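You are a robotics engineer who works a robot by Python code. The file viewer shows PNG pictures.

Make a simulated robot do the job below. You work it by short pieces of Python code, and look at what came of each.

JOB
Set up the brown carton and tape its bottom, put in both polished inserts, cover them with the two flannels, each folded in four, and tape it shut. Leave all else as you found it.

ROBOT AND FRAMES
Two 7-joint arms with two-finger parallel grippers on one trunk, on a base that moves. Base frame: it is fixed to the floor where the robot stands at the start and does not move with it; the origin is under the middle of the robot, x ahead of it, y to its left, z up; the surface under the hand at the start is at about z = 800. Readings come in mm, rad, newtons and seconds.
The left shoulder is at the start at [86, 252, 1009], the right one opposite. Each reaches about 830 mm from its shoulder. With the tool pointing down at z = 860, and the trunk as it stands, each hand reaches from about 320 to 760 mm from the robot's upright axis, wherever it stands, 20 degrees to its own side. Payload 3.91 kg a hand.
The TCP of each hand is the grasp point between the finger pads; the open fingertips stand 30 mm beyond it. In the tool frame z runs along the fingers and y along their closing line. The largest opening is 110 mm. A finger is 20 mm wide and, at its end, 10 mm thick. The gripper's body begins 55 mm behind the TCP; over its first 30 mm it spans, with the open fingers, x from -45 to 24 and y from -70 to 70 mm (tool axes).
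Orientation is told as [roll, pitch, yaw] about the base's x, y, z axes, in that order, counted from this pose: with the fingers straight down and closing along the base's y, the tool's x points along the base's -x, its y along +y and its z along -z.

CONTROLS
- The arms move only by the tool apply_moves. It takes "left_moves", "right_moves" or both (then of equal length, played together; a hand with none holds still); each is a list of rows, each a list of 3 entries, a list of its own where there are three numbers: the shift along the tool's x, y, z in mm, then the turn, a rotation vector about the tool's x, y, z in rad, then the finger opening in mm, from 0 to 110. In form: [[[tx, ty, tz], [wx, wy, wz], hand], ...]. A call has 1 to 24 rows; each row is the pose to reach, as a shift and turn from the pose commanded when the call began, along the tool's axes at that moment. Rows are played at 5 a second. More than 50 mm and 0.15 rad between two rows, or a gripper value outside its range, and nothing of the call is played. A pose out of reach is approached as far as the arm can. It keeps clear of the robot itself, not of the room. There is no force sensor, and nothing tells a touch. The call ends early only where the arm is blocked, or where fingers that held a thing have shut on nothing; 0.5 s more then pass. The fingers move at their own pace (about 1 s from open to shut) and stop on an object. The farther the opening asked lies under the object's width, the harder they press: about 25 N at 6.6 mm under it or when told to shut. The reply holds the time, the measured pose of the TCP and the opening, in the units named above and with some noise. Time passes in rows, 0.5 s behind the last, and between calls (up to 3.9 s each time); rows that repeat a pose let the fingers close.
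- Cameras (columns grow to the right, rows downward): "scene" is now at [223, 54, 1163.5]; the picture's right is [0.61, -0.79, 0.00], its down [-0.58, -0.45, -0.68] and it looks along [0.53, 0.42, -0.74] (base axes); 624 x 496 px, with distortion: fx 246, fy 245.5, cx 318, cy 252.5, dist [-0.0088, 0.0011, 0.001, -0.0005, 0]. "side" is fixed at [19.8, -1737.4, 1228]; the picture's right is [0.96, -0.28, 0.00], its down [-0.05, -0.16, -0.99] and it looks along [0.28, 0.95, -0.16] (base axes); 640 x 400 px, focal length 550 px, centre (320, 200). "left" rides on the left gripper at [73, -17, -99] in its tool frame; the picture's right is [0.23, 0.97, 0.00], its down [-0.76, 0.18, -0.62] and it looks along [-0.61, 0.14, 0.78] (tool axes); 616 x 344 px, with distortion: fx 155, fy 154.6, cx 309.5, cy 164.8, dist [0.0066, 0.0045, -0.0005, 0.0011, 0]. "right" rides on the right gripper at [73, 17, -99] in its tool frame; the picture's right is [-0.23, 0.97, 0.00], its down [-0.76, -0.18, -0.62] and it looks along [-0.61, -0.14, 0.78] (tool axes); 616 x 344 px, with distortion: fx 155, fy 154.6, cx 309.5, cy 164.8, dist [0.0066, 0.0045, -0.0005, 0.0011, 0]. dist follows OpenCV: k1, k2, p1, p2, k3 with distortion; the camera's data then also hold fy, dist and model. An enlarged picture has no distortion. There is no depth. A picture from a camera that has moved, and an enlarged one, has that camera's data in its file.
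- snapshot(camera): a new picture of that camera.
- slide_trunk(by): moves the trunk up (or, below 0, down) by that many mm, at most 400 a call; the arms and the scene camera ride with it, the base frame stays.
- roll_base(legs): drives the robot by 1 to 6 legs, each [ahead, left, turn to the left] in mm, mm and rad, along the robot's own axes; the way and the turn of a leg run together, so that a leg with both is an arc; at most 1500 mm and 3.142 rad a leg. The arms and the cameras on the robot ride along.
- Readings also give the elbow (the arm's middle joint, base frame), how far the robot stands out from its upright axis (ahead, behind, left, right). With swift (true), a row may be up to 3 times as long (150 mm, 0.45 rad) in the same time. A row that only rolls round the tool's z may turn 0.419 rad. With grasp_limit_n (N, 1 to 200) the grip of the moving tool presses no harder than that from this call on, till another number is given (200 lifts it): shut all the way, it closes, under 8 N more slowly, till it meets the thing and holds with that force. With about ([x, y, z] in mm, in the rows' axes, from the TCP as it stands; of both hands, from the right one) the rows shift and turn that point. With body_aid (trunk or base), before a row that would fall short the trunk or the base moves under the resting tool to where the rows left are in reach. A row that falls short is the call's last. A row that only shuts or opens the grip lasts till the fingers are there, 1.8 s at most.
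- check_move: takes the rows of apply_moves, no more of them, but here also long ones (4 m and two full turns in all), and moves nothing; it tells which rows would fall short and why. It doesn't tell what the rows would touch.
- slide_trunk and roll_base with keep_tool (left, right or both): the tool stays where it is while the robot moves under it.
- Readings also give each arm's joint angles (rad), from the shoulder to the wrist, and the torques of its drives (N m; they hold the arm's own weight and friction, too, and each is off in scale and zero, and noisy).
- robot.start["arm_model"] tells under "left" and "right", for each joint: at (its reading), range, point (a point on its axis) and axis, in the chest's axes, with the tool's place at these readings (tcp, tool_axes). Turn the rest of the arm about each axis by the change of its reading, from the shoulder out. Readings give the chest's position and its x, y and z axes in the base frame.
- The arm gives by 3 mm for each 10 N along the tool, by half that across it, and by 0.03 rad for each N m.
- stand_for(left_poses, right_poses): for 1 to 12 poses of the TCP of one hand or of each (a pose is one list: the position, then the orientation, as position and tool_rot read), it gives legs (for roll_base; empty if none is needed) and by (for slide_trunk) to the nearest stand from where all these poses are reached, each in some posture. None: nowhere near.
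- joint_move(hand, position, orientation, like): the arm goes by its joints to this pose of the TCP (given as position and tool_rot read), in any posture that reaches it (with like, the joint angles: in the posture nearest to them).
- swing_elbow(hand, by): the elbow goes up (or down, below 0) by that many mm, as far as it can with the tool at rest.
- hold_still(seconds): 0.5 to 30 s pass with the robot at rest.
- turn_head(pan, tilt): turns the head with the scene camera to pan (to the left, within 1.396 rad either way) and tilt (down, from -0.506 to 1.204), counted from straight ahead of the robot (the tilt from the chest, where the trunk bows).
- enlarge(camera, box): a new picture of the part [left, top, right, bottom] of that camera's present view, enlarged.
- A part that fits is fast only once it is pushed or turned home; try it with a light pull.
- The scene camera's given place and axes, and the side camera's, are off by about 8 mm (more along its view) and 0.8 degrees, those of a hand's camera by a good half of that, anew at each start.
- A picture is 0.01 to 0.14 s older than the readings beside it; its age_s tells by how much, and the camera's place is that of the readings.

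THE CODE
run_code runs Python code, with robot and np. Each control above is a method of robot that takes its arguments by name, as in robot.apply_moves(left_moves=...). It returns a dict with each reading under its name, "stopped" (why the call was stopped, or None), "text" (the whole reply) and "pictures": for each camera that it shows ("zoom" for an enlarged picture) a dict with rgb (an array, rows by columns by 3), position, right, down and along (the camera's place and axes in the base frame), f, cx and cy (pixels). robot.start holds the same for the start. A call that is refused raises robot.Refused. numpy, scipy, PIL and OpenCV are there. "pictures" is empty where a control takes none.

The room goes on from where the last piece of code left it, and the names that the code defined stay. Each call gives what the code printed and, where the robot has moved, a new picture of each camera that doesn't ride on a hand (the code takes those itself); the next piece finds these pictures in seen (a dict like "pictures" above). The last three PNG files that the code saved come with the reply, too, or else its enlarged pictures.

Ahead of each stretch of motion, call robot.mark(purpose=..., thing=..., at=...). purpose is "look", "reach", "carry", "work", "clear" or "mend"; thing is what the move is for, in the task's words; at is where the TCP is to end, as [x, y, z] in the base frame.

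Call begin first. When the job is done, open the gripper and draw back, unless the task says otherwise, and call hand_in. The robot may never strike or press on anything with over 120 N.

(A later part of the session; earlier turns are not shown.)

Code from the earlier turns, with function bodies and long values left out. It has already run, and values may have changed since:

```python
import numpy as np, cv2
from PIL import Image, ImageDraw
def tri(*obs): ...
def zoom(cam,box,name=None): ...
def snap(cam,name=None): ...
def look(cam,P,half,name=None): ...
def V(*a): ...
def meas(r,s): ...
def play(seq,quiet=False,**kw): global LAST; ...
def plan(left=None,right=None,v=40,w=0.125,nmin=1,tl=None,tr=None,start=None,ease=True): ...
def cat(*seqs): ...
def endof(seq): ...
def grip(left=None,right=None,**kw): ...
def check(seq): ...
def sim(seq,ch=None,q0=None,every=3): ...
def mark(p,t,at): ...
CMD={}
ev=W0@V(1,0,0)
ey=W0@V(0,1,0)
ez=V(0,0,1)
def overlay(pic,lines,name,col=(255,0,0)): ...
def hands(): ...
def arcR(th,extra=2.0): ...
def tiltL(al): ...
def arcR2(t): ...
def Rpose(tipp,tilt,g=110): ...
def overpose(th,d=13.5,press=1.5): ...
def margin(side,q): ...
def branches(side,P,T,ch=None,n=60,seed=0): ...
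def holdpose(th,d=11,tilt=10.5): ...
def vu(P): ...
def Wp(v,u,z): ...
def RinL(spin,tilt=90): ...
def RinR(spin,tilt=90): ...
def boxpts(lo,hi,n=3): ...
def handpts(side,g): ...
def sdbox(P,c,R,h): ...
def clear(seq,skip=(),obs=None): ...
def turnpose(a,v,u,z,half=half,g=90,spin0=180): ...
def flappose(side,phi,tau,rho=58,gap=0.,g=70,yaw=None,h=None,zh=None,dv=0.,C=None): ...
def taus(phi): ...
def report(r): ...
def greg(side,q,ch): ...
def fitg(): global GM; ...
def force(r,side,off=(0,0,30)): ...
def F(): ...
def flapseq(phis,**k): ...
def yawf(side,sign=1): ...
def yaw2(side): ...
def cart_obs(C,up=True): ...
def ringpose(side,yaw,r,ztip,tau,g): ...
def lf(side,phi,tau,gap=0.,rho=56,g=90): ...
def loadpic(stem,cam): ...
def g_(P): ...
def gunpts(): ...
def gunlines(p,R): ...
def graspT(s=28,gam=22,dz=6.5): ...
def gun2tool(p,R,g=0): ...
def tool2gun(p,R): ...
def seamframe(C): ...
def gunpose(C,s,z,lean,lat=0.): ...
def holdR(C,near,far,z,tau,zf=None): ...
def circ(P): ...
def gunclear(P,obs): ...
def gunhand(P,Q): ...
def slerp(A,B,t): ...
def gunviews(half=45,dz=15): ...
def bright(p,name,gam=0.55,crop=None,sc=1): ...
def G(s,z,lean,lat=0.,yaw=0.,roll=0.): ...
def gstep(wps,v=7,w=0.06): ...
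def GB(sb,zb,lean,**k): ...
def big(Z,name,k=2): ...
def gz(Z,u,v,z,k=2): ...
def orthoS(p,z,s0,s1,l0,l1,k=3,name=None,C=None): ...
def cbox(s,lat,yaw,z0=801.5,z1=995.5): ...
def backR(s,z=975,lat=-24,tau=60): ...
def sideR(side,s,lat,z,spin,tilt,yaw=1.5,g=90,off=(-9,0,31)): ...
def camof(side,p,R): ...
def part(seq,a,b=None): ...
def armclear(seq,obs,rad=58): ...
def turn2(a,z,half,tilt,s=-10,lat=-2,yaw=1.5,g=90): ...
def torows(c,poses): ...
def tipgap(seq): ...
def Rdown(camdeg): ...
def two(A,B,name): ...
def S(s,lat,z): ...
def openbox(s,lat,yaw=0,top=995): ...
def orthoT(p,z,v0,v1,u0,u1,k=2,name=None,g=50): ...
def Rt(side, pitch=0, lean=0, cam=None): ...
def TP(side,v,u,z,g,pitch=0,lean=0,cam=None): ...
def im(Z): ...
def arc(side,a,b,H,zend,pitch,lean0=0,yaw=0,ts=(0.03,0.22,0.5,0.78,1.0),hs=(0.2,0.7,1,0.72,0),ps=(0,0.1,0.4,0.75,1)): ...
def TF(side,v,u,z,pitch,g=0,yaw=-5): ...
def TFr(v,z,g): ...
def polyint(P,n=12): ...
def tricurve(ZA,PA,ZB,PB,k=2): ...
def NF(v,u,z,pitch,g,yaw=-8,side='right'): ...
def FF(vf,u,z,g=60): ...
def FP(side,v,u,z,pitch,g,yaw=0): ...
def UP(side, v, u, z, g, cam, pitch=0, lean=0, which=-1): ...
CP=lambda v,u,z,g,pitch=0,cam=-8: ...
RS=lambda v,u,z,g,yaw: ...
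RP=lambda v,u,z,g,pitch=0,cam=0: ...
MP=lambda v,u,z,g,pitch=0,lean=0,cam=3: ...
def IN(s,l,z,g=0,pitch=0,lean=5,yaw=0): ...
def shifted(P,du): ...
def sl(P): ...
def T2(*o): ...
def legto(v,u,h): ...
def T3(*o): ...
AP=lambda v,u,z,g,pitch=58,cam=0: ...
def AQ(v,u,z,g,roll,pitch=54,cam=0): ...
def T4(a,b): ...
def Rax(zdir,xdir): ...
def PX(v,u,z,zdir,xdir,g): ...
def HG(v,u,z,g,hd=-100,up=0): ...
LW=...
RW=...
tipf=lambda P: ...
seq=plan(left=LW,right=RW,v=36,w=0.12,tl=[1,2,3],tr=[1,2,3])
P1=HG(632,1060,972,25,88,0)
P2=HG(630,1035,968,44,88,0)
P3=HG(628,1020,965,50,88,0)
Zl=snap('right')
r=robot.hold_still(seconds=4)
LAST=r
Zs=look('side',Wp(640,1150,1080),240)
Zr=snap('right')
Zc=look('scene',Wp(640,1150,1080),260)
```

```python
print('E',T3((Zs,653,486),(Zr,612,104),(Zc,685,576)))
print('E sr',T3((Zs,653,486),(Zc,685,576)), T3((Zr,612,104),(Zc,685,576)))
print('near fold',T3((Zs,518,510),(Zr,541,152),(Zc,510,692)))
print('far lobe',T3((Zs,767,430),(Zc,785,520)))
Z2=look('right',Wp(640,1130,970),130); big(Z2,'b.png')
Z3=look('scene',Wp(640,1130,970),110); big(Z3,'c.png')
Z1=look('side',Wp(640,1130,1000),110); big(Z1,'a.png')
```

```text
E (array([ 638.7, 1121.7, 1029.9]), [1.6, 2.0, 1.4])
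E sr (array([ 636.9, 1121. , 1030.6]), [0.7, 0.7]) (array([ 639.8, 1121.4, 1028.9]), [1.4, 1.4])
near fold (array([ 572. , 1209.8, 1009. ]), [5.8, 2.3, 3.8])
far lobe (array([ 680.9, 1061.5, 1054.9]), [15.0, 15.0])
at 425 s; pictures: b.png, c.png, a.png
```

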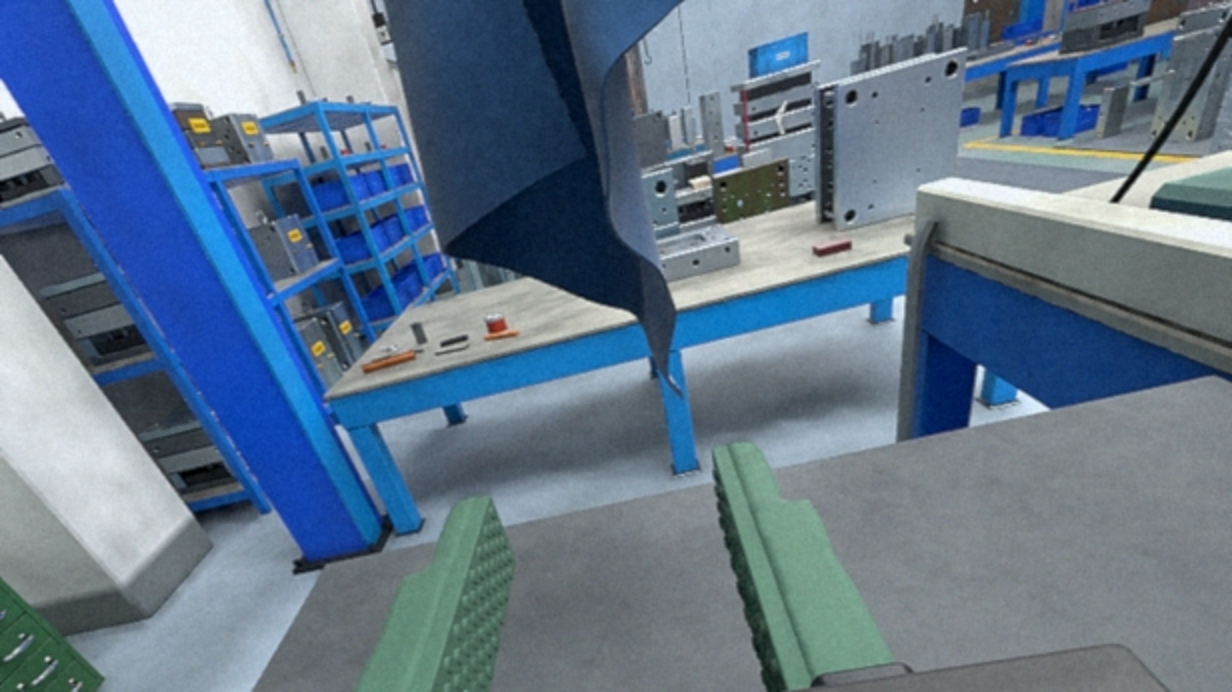

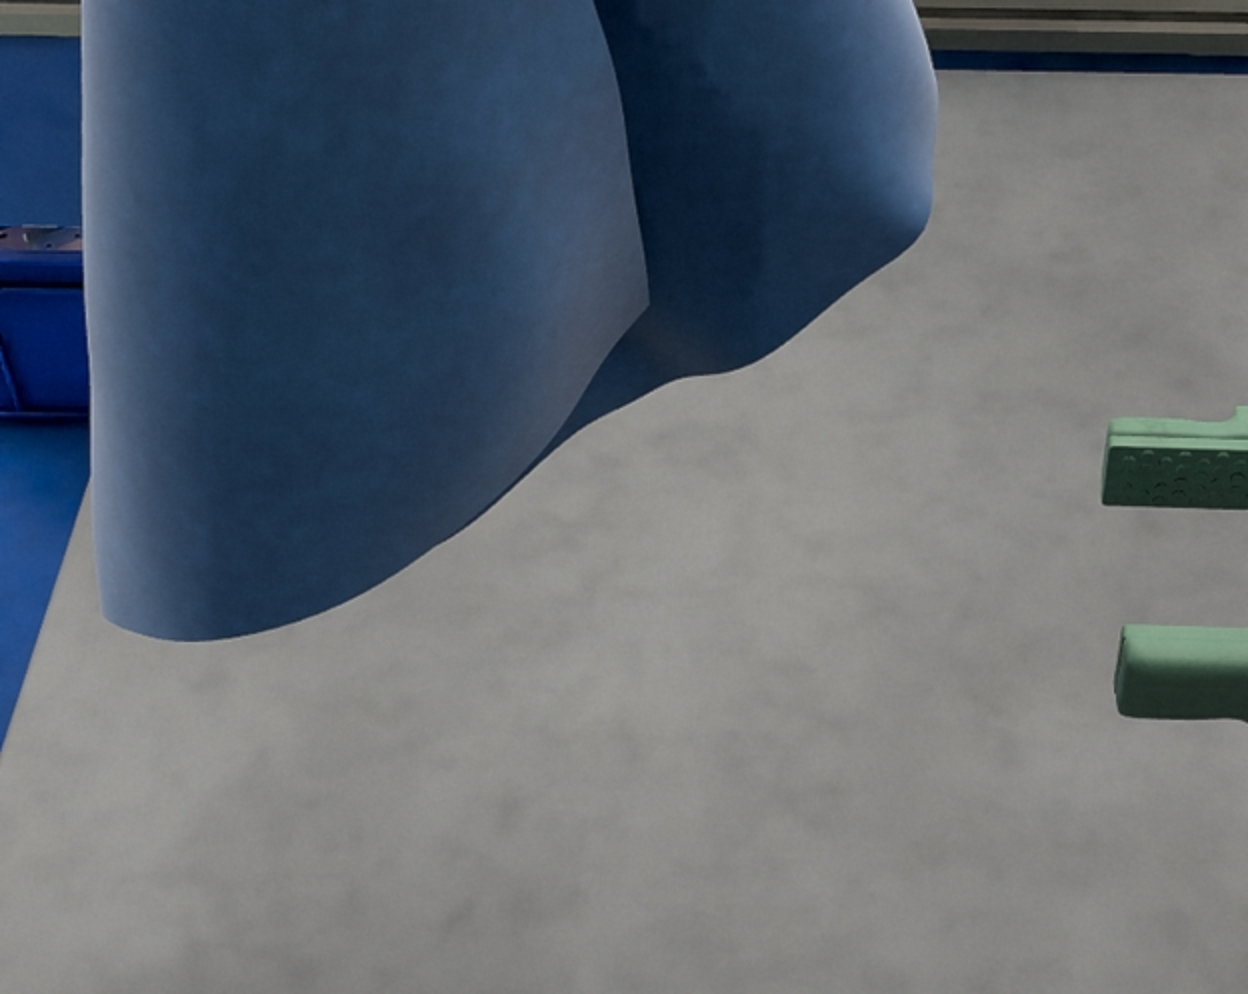

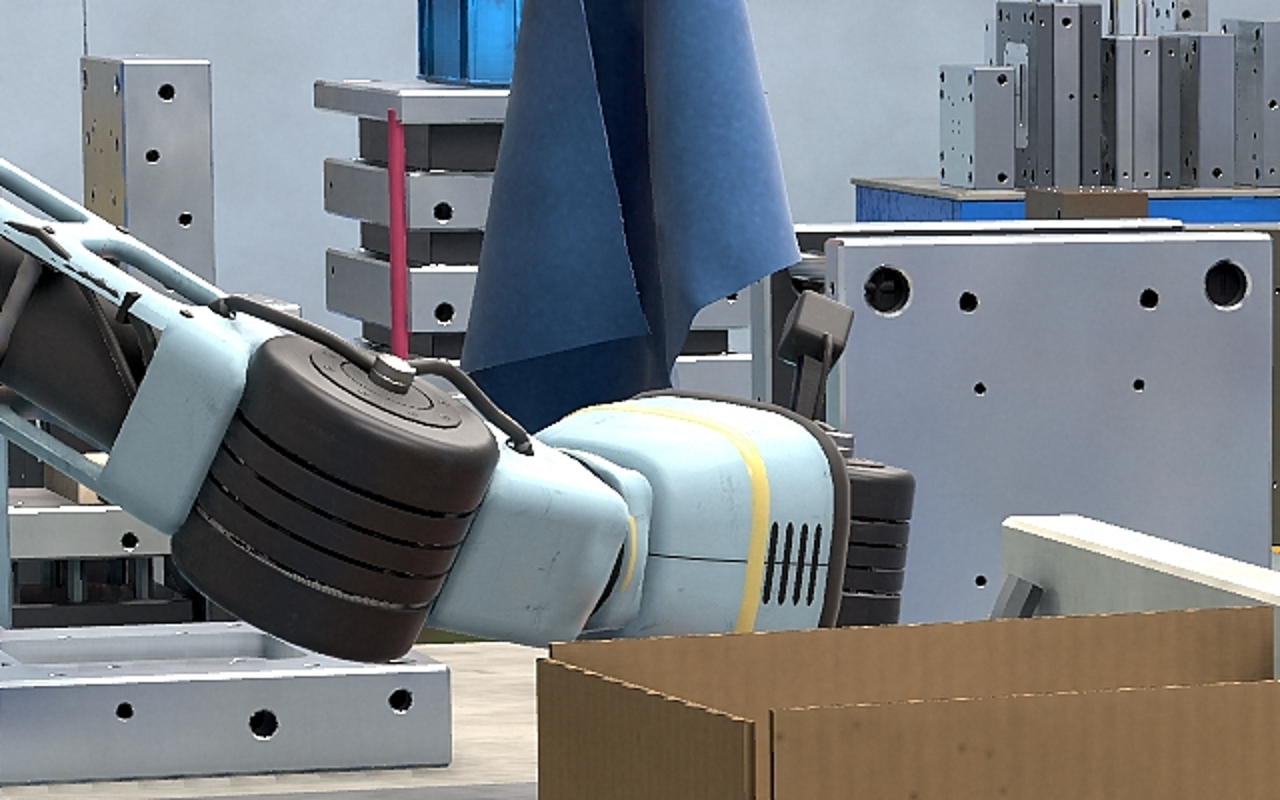

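```python
print('flap bottom'); a=tricurve(Z3,[(650,302),(625,335),(600,370),(560,430),(480,510),(400,572),(300,622),(200,641)],Z2,[(590,155),(555,172),(520,193),(480,222),(445,250)])
print('lobe bottom'); b=tricurve(Z3,[(925,230),(890,262),(850,292),(810,325),(770,355),(720,373),(680,378),(640,398),(600,418),(560,445)],Z2,[(720,-20),(683,0),(640,35),(612,75),(603,130),(606,200),(625,245),(660,270),(676,310),(668,370)])
print('flap edge'); e_=tricurve(Z3,[(650,302),(640,230),(628,150),(618,80),(597,5)],Z2,[(590,155),(570,110),(548,60),(522,0),(500,-60)])
```

```text
flap bottom
[ 640. 1121. 1029.] 0.0
[ 632. 1126. 1028.] 0.1
[ 624. 1130. 1026.] 0.0
[ 611. 1137. 1022.] 0.2
[ 594. 1152. 1016.] 0.2
[ 582. 1166. 1012.] 0.0
[ 575. 1185. 1008.] 3.3
[ 571. 1204. 1006.] 2.7
lobe bottom
[ 649. 1065. 1042.] 0.0
[ 646. 1072. 1035.] 0.2
[ 645. 1080. 1028.] 0.2
[ 644. 1089. 1020.] 0.1
[ 647. 1097. 1008.] 0.1
[ 658. 1109.  993.] 0.0
[ 659. 1118.  990.] 0.0
[ 661. 1127.  982.] 0.0
[ 662. 1137.  974.] 0.1
[ 661. 1146.  966.] 0.3
flap edge
[ 642. 1121. 1029.] 1.4
[ 636. 1122. 1052.] 0.0
[ 631. 1122. 1076.] 0.0
[ 633. 1124. 1083.] 10.6
[ 636. 1129. 1090.] 23.6
at 425 s; pictures: none, as the robot has not moved
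```

```python
def FI(v,u,z,g,hd=115,up=12):
    a=np.radians(hd+90); return HG(v+g/2*np.cos(a),u+g/2*np.sin(a),z,g,hd,up)
W=[FI(612,1050,1010,44,100,8),FI(608,1095,1044,40,112,12),FI(628,1105,1047,40),FI(650,1106,1047,40)]
s1=plan(right=W[:2],v=36,ease=False); s2=plan(right=W[2:],v=13,start=endof(s1))
seq=cat(s1,s2); sim(seq,every=3); check(seq)
mark('reach','blue flannel corner',W[-1][0])
r=play(seq)
Z2=look('right',Wp(640,1120,1040),100); big(Z2,'b.png')
Z3=look('scene',Wp(640,1120,1040),100); big(Z3,'c.png')
Z1=look('side',Wp(640,1130,1060),110); big(Z1,'a.png')
```

```text
right 0 p [ 506. 1052.  984.] err 0 0.00 [1.32, 0.76, -1.14, 1.62, -0.34, 0.88, -1.7] elbow [ 316.  650. 1001.] wrist [535. 865. 971.]
right 3 p [ 495. 1112. 1037.] err 0 0.00 [1.42, 0.49, -1.1, 1.39, -0.32, 1.19, -1.6] elbow [361. 731. 998.] wrist [581. 947. 998.]
right 6 p [ 522. 1125. 1040.] err 0 0.00 [1.47, 0.38, -1.08, 1.18, -0.35, 1.34, -1.58] elbow [ 377.  770. 1005.] wrist [ 616.  965. 1001.]
right 8 p [ 538. 1127. 1040.] err 0 0.00 [1.49, 0.33, -1.06, 1.07, -0.37, 1.4, -1.58] elbow [ 383.  786. 1009.] wrist [ 633.  967. 1001.]
right 9 every row is in reach
rows 9
left at [ 518.  1225.7 1333.2] gap 2.0 dev [ 0.5 -0.7 -0.5] rotdev [1.6 3.9 1.5] q [2.77, 0.34, -1.61, 1.35, -1.33, 1.68, -0.56]
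right at [ 538.3 1126.1 1040.2] gap 39.5 dev [ 0.4 -0.5 -0. ] rotdev [ 0.7 -0.5 -3.4] q [1.54, 0.35, -1.18, 1.07, -0.26, 1.38, -1.64]
at 430 s; pictures: scene, side, b.png, c.png, a.png
```

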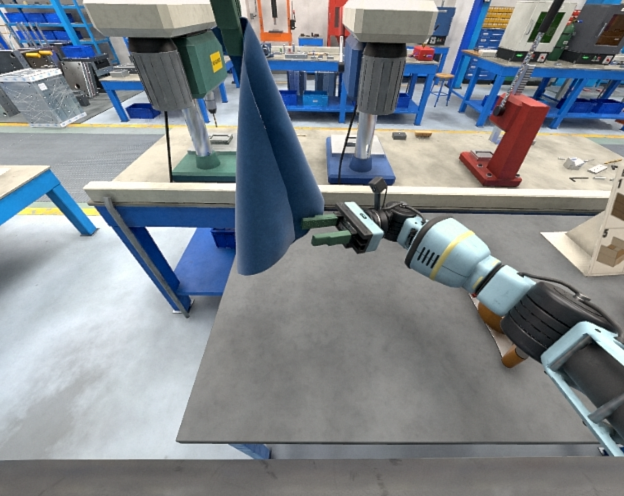

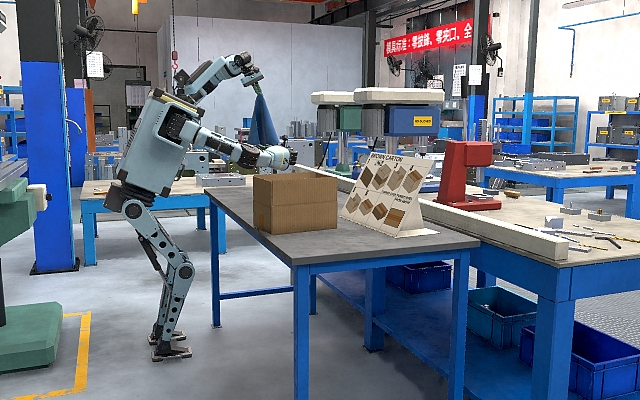

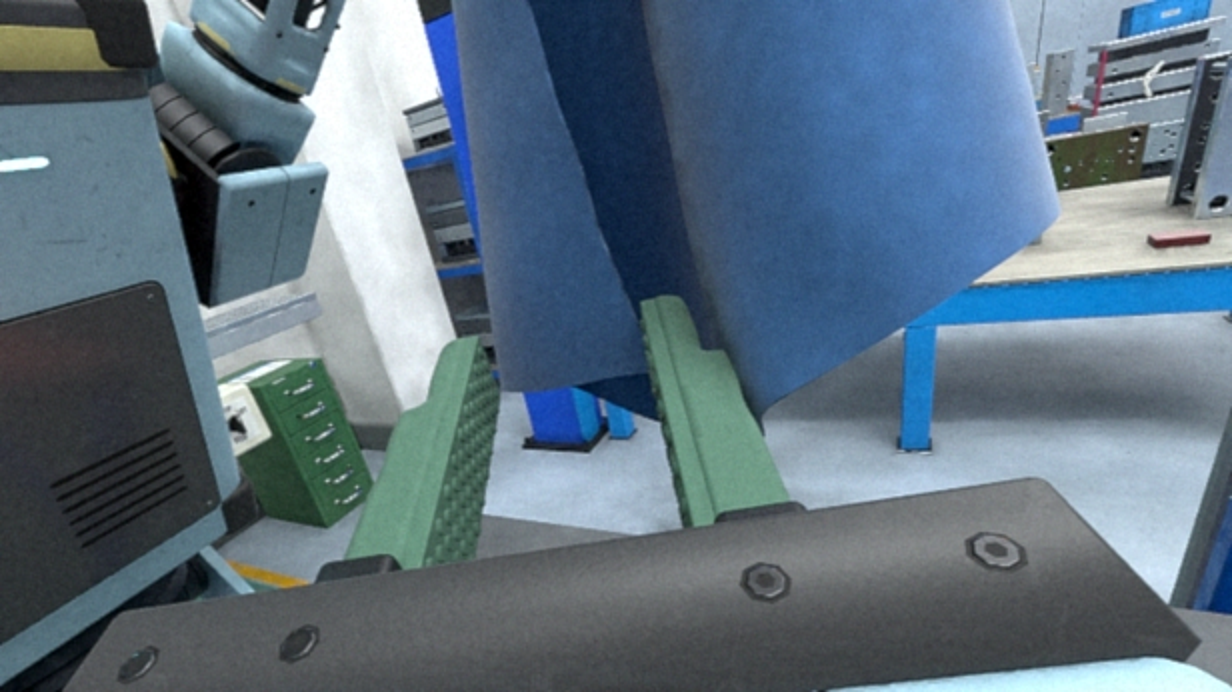

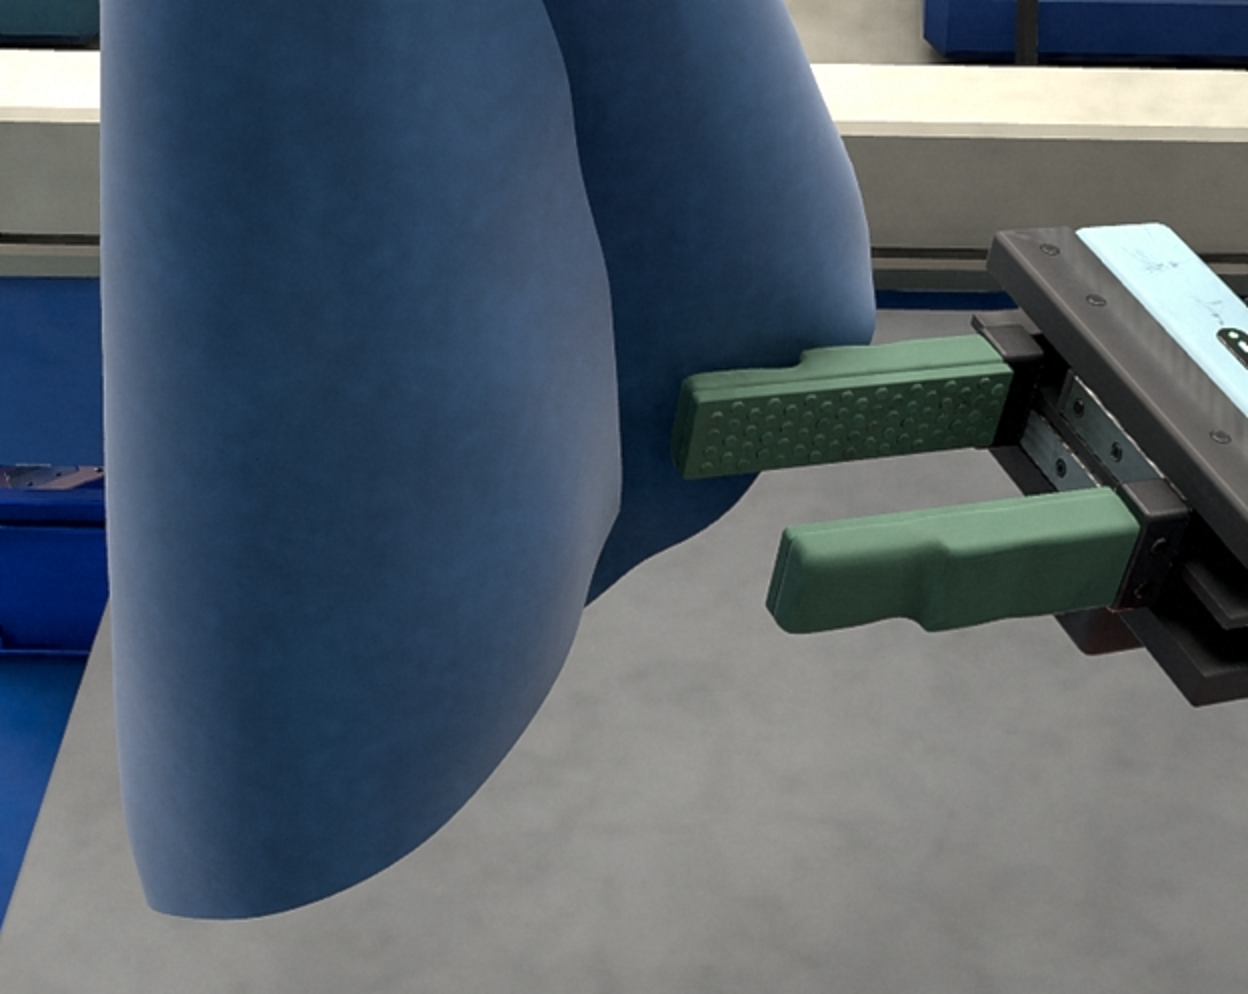

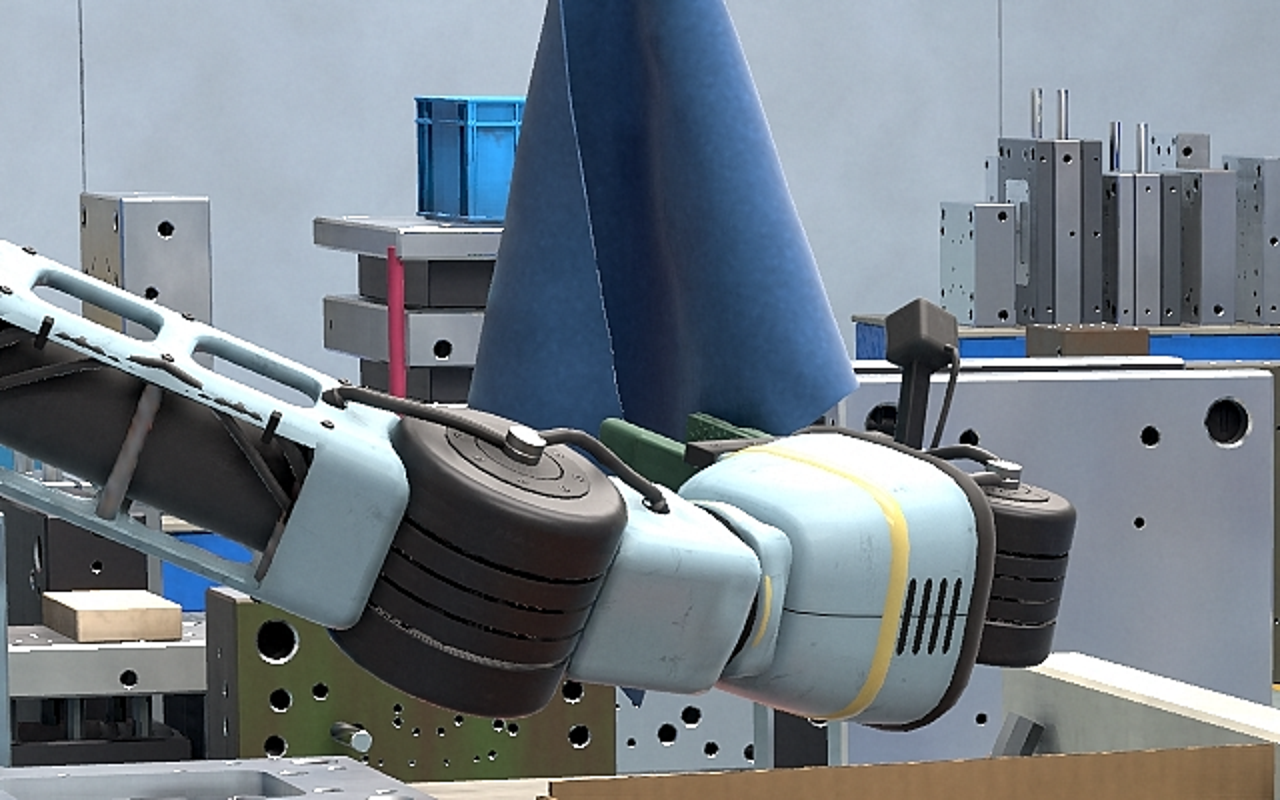

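```python
X=tricurve(Z3,[(620,505),(620,440),(615,360),(608,280),(585,190),(570,80)],Z2,[(665,390),(652,360),(638,315),(615,265),(595,215),(578,155),(555,95),(528,0)])
p,R=meas(LAST,'right')
for x in X: print('tool',np.round(R.T@(x-p),1))
X=tricurve(Z1,[(622,415),(610,340),(590,230),(572,100)],Z3,[(620,505),(620,440),(615,360),(608,280),(585,190),(570,80),(545,0)])
for x in X: print('tool',np.round(R.T@(x-p),1))
print('far tip', np.round(R.T@(tri((Z3,697/2,390/2),(Z2,642/2,303/2))[0]-p),1))
X=tricurve(Z3,[(600,555),(583,620),(550,690),(500,770),(420,845)],Z2,[(665,370),(640,373),(580,385),(540,390),(502,391)])
for x in X: print('tool',np.round(R.T@(x-p),1))
```

```text
[ 648. 1123. 1032.] 0.1
[ 644. 1121. 1052.] 0.0
[ 638. 1121. 1077.] 0.0
[ 635. 1121. 1097.] 0.1
[ 631. 1123. 1119.] 0.2
[ 633. 1124. 1132.] 13.3
tool [-18.   24.6  46. ]
tool [ 1.5 21.1 50.4]
tool [25.1 15.3 57.3]
tool [44.9 12.5 62.7]
tool [65.7  9.4 71.3]
tool [77.7 12.  74.1]
[ 627. 1120. 1057.] 0.1
[ 621. 1119. 1090.] 0.2
[ 614. 1121. 1139.] 0.3
[ 600. 1121. 1186.] 24.0
tool [ 5.   4.6 57.4]
tool [37.4 -0.7 65.4]
tool [83.6 -6.6 80.9]
tool [128.2 -19.1  95.8]
far tip [ 9.2 23.6 33.5]
[ 637. 1126. 1028.] 0.0
[ 622. 1129. 1024.] 0.2
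[ 606. 1135. 1020.] 0.0
[ 589. 1143. 1016.] 0.1
[ 575. 1158. 1009.] 0.2
tool [-23.8  16.5  52.7]
tool [-29.1   3.7  60.6]
tool [-35.4  -8.6  71.3]
tool [-43.2 -20.4  84.9]
tool [-53.3 -26.9 102.1]
at 430 s; pictures: none, as the robot has not moved
```

```python
ims=[]
for k in range(3):
    Z2=zoom('right',[250,40,380,200]); ims.append(im(Z2))
print([i.size for i in ims])
two(ims[0],ims[1],'t.png'); two(Image.open('t.png'),ims[2],'t.png')
Z2=look('right',Wp(640,1120,1040),100); big(Z2,'b.png')
Z1=look('side',Wp(640,1130,1060),110); big(Z1,'a.png')
```

```text
[(616, 346), (616, 346), (616, 346)]
at 430 s; pictures: t.png, b.png, a.png
```

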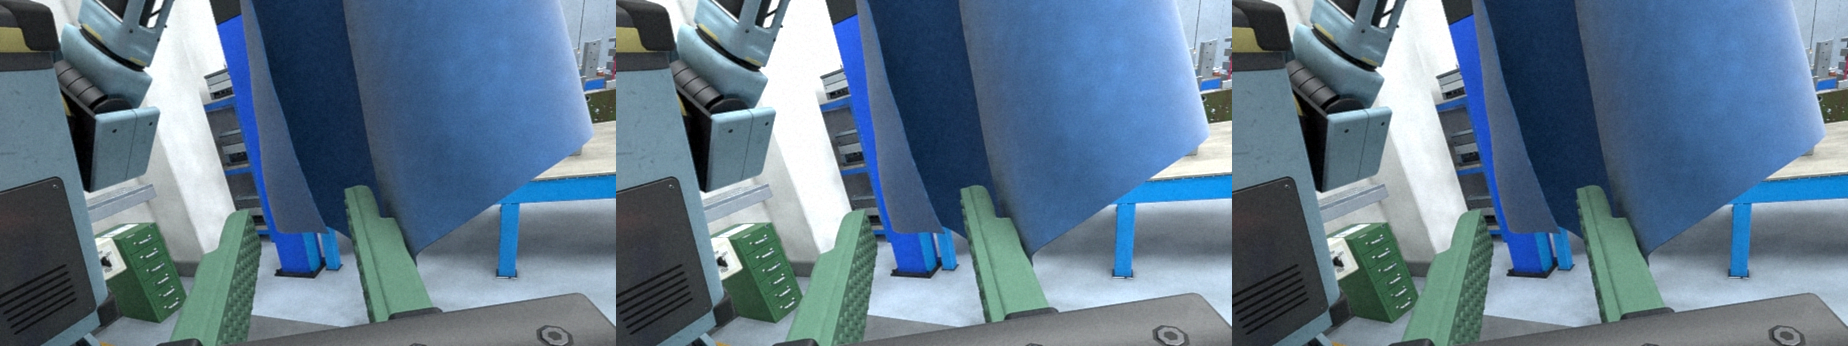

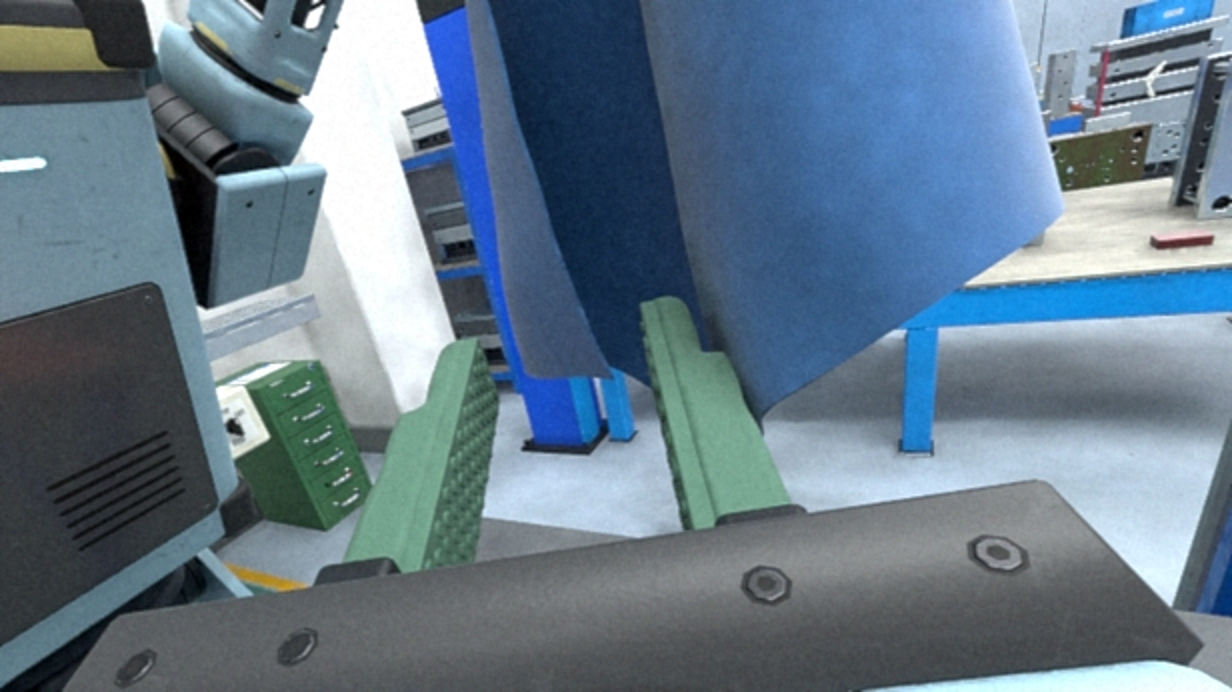

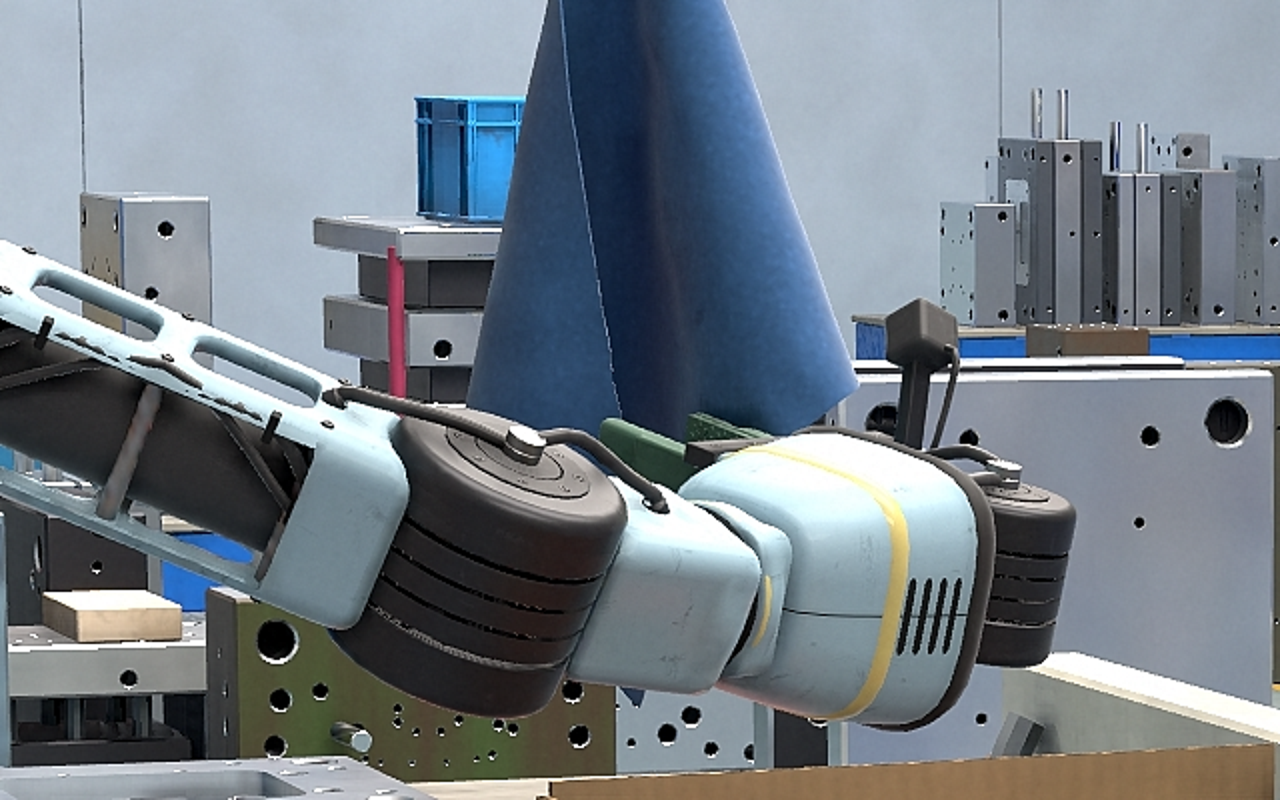

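```python
p0,R0_=CMD['right'][0].copy(),CMD['right'][1].copy()
TL=lambda x,y,z,g:[p0+R0_@V(x,y,z),R0_,g]
mark('reach','blue flannel corner',TL(-2,-2,48,0)[0])
r=play({'right':[TL(0,0,6,50),TL(0,0,20,50),TL(-1,0,36,50),TL(-2,-2,48,44)]})
Z2=look('right',Wp(630,1130,1040),100); big(Z2,'b.png')
Z3=look('scene',Wp(630,1130,1040),100); big(Z3,'c.png')
```

```text
rows 4
left at [ 517.9 1225.5 1333.2] gap 2.0 dev [ 0.4 -0.9 -0.5] rotdev [1.6 3.9 1.5] q [2.77, 0.34, -1.61, 1.35, -1.33, 1.68, -0.56]
right at [ 511.8 1166.1 1048.5] gap 43.5 dev [-0.3 -0.3  0.2] rotdev [ 0.1  0.5 -1.4] q [1.53, 0.32, -1.18, 1.18, -0.29, 1.24, -1.62]
at 432 s; pictures: scene, side, b.png, c.png
```

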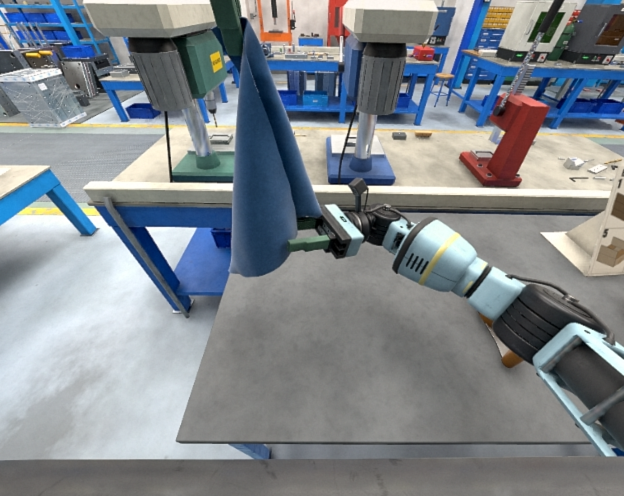

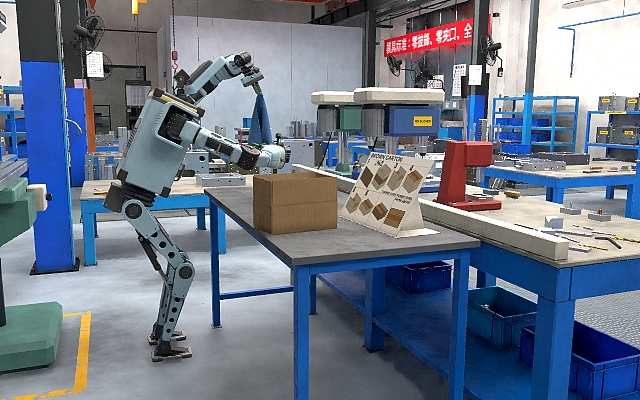

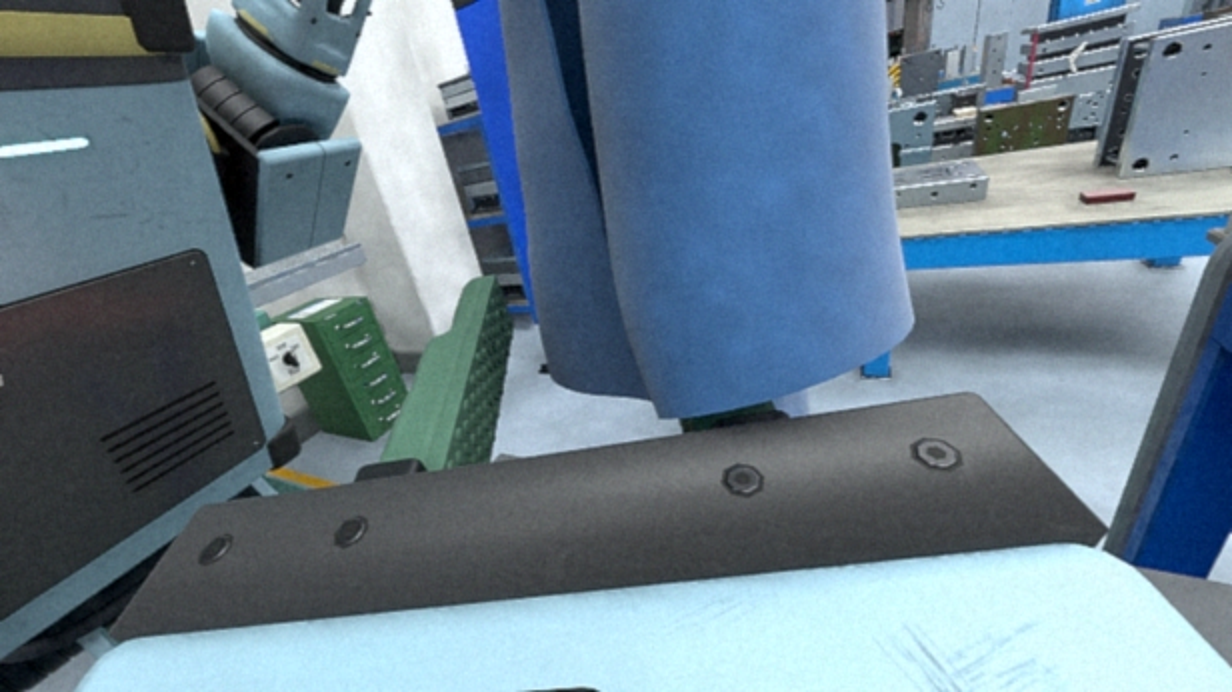

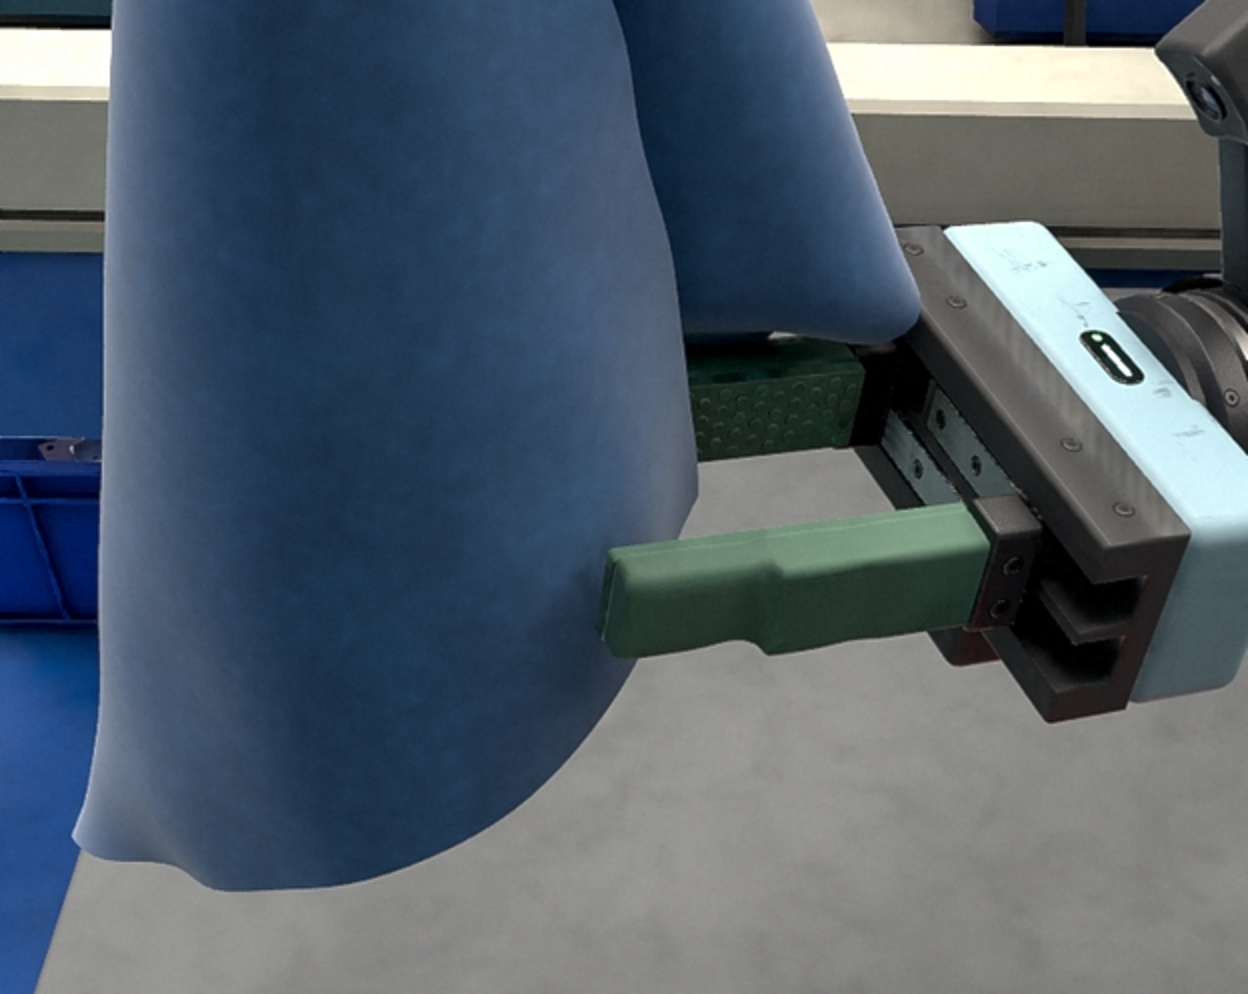

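```python
r=play({'right':[TL(-2,0,48,36),TL(-2,2,48,28),TL(-2,3.5,48,20),TL(-2,4,48,12),TL(-2,4,48,0)]},quiet=True)
r=grip(right=0)
Z2=look('right',Wp(630,1130,1040),100); big(Z2,'b.png')
Z3=look('scene',Wp(630,1130,1040),100); big(Z3,'c.png')
Z1=look('side',Wp(640,1130,1060),110); big(Z1,'a.png')
```

```text
rows 1
left at [ 517.9 1225.6 1333.2] gap 2.0 dev [ 0.4 -0.8 -0.5] rotdev [1.6 3.9 1.5] q [2.77, 0.34, -1.61, 1.35, -1.33, 1.68, -0.56]
right at [ 517.7 1169.3 1048.4] gap 2.2 dev [ 0.4 -0.1  0.1] rotdev [-0.3  1.2 -2.3] q [1.54, 0.3, -1.18, 1.14, -0.29, 1.26, -1.62]
at 439 s; pictures: scene, side, b.png, c.png, a.png
```

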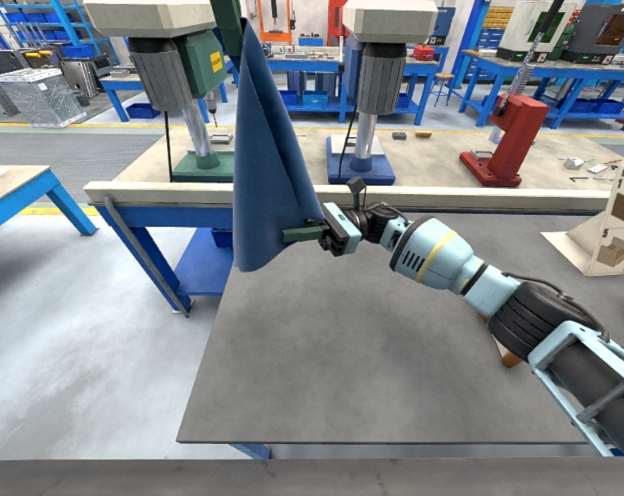

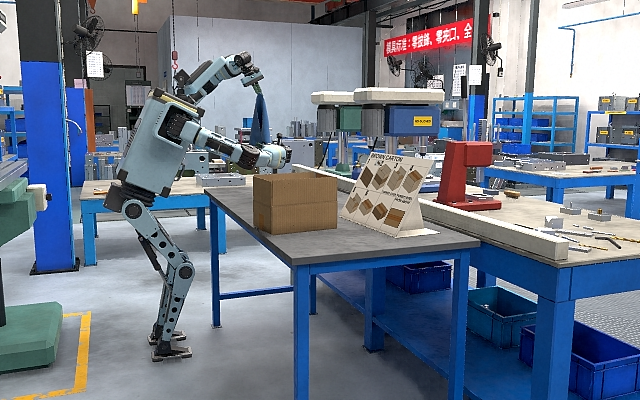

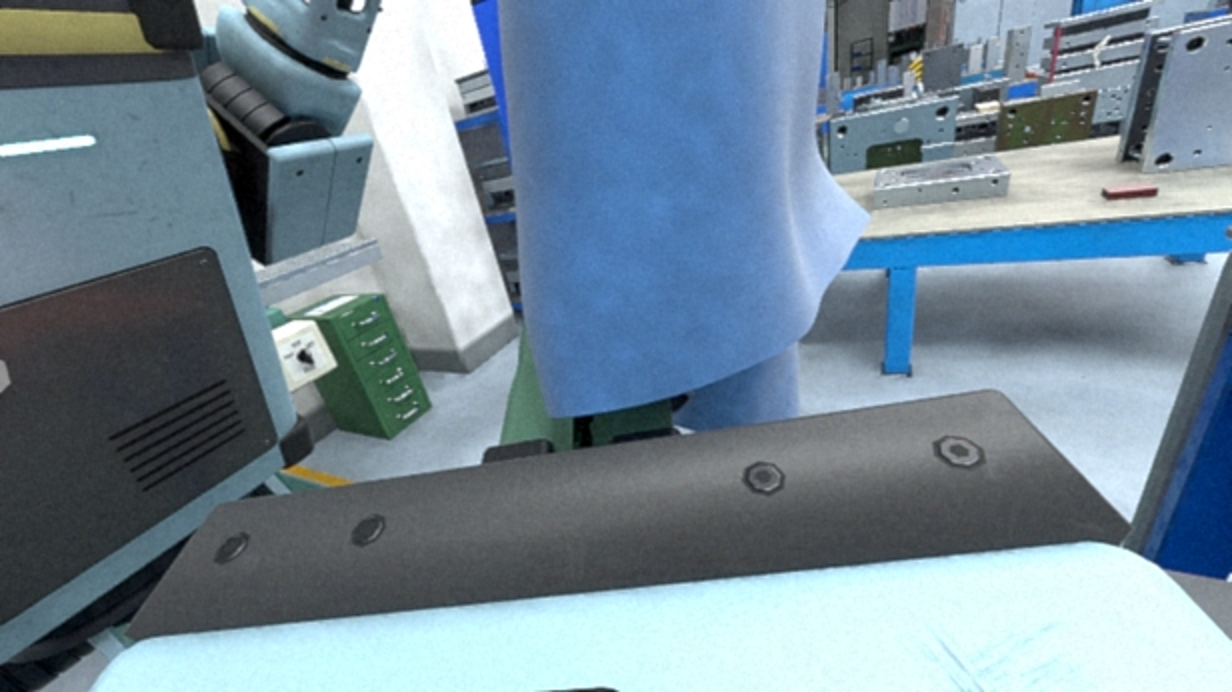

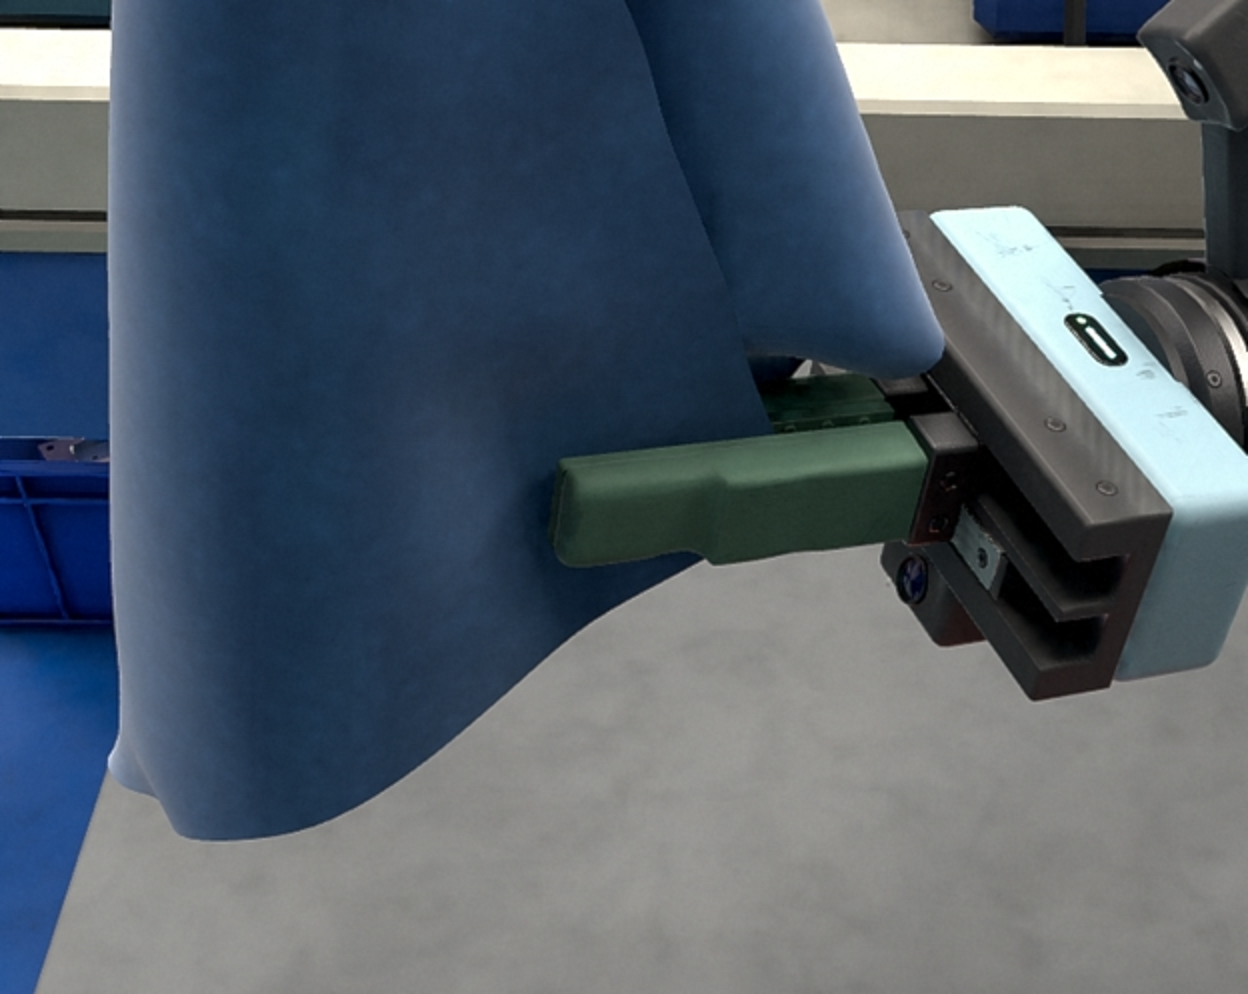

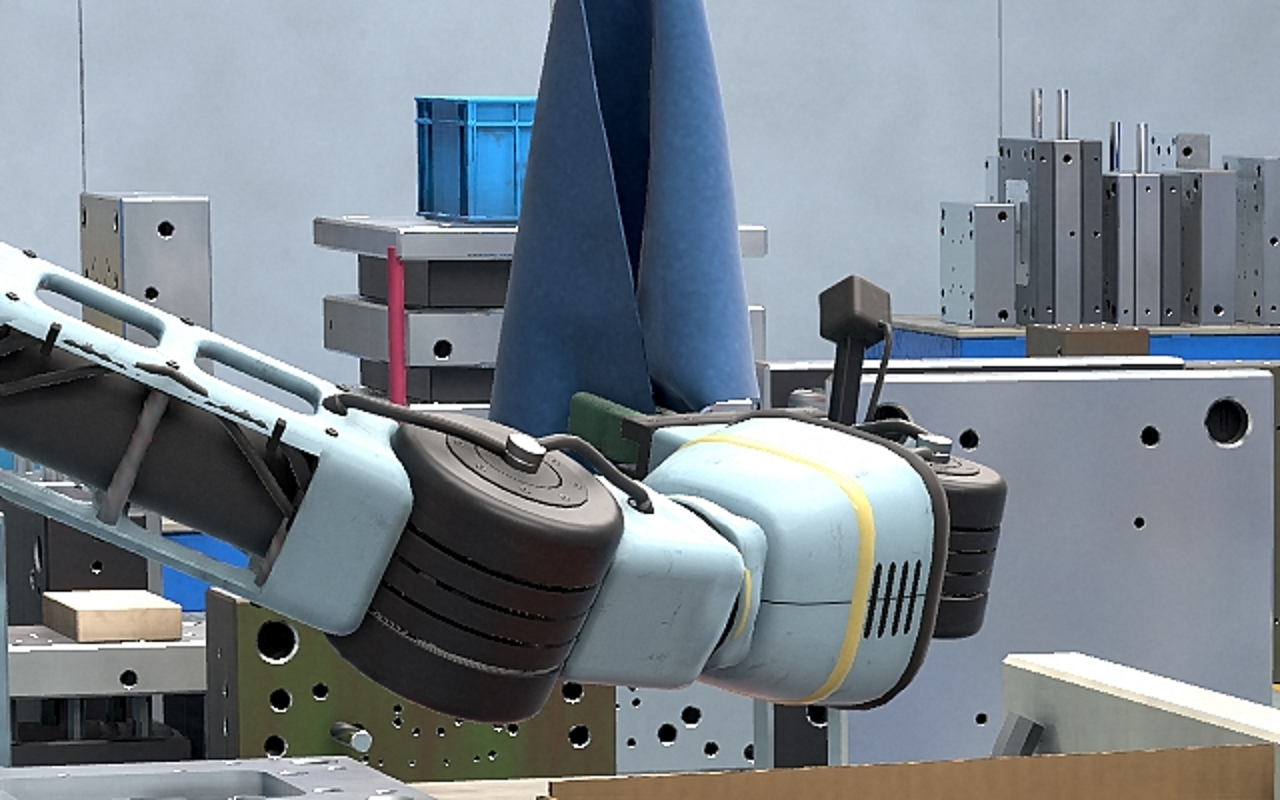

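```python
LW=[TP('left',655,1185,1250,0,24,4,-90),TP('left',665,1195,1160,0,15,8,-90),TP('left',670,1195,1085,0,8,12,-90)]
RW=[HG(590,1040,1055,0,100,-8),PX(625,935,1062,(0.05,0.7,-0.7),(0,0.7,0.7),0),TP('right',670,890,1068,0,8,20,90)]
seq=plan(left=LW,right=RW,v=32,w=0.12,tl=[1,2,3],tr=[1,2,3])
tip32=lambda P:P[0]+P[1][:,2]*32.5
print([round(float(np.linalg.norm(tip32(a)-tip32(b)))) for a,b in zip(seq['left'],seq['right'])])
TAB={'table':(Wp(690,600,781.5),np.array([ev,ey,ez]).T,V(335,725,20))}
sim(seq,every=5); clear(seq,obs=TAB); check(seq)
```

```text
[252, 250, 249, 251, 253, 256, 260, 266, 272, 278, 283, 290, 297, 304, 305]
left 0 p [ 518. 1229. 1328.] err 0 0.00 [2.74, 0.35, -1.58, 1.36, -1.35, 1.7, -0.55] elbow [ 266. 1449. 1372.] wrist [ 430. 1219. 1496.]
left 5 p [ 527. 1243. 1257.] err 0 0.00 [2.6, 0.38, -1.56, 1.46, -1.43, 1.75, -0.53] elbow [ 291. 1461. 1334.] wrist [ 457. 1220. 1433.]
left 10 p [ 539. 1249. 1182.] err 0 0.00 [2.47, 0.36, -1.61, 1.45, -1.44, 1.76, -0.53] elbow [ 314. 1459. 1299.] wrist [ 495. 1218. 1364.]
left 14 p [ 546. 1248. 1116.] err 0 0.00 [2.38, 0.32, -1.68, 1.41, -1.45, 1.75, -0.53] elbow [ 332. 1446. 1271.] wrist [ 524. 1206. 1301.]
right 0 p [ 510. 1153. 1049.] err 0 0.00 [1.52, 0.39, -1.17, 1.27, -0.32, 1.19, -1.59] elbow [ 383.  768. 1017.] wrist [ 600.  988. 1017.]
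right 5 p [ 499. 1032. 1066.] err 0 0.00 [1.68, 0.89, -1.24, 1.79, -0.67, 0.9, -1.17] elbow [ 333.  621. 1091.] wrist [ 534.  853. 1121.]
right 10 p [ 536.  963. 1087.] err 0 0.00 [1.99, 0.92, -1.33, 1.76, -1.1, 1.21, -0.74] elbow [ 334.  614. 1159.] wrist [ 536.  837. 1229.]
right 14 p [ 577.  940. 1098.] err 0 0.00 [2.13, 0.79, -1.39, 1.62, -1.35, 1.48, -0.68] elbow [ 360.  650. 1192.] wrist [ 556.  873. 1275.]
left {}
right {}
hand-hand 95 14
left 15 every row is in reach
right 15 every row is in reach
at 439 s; pictures: scene, side
```

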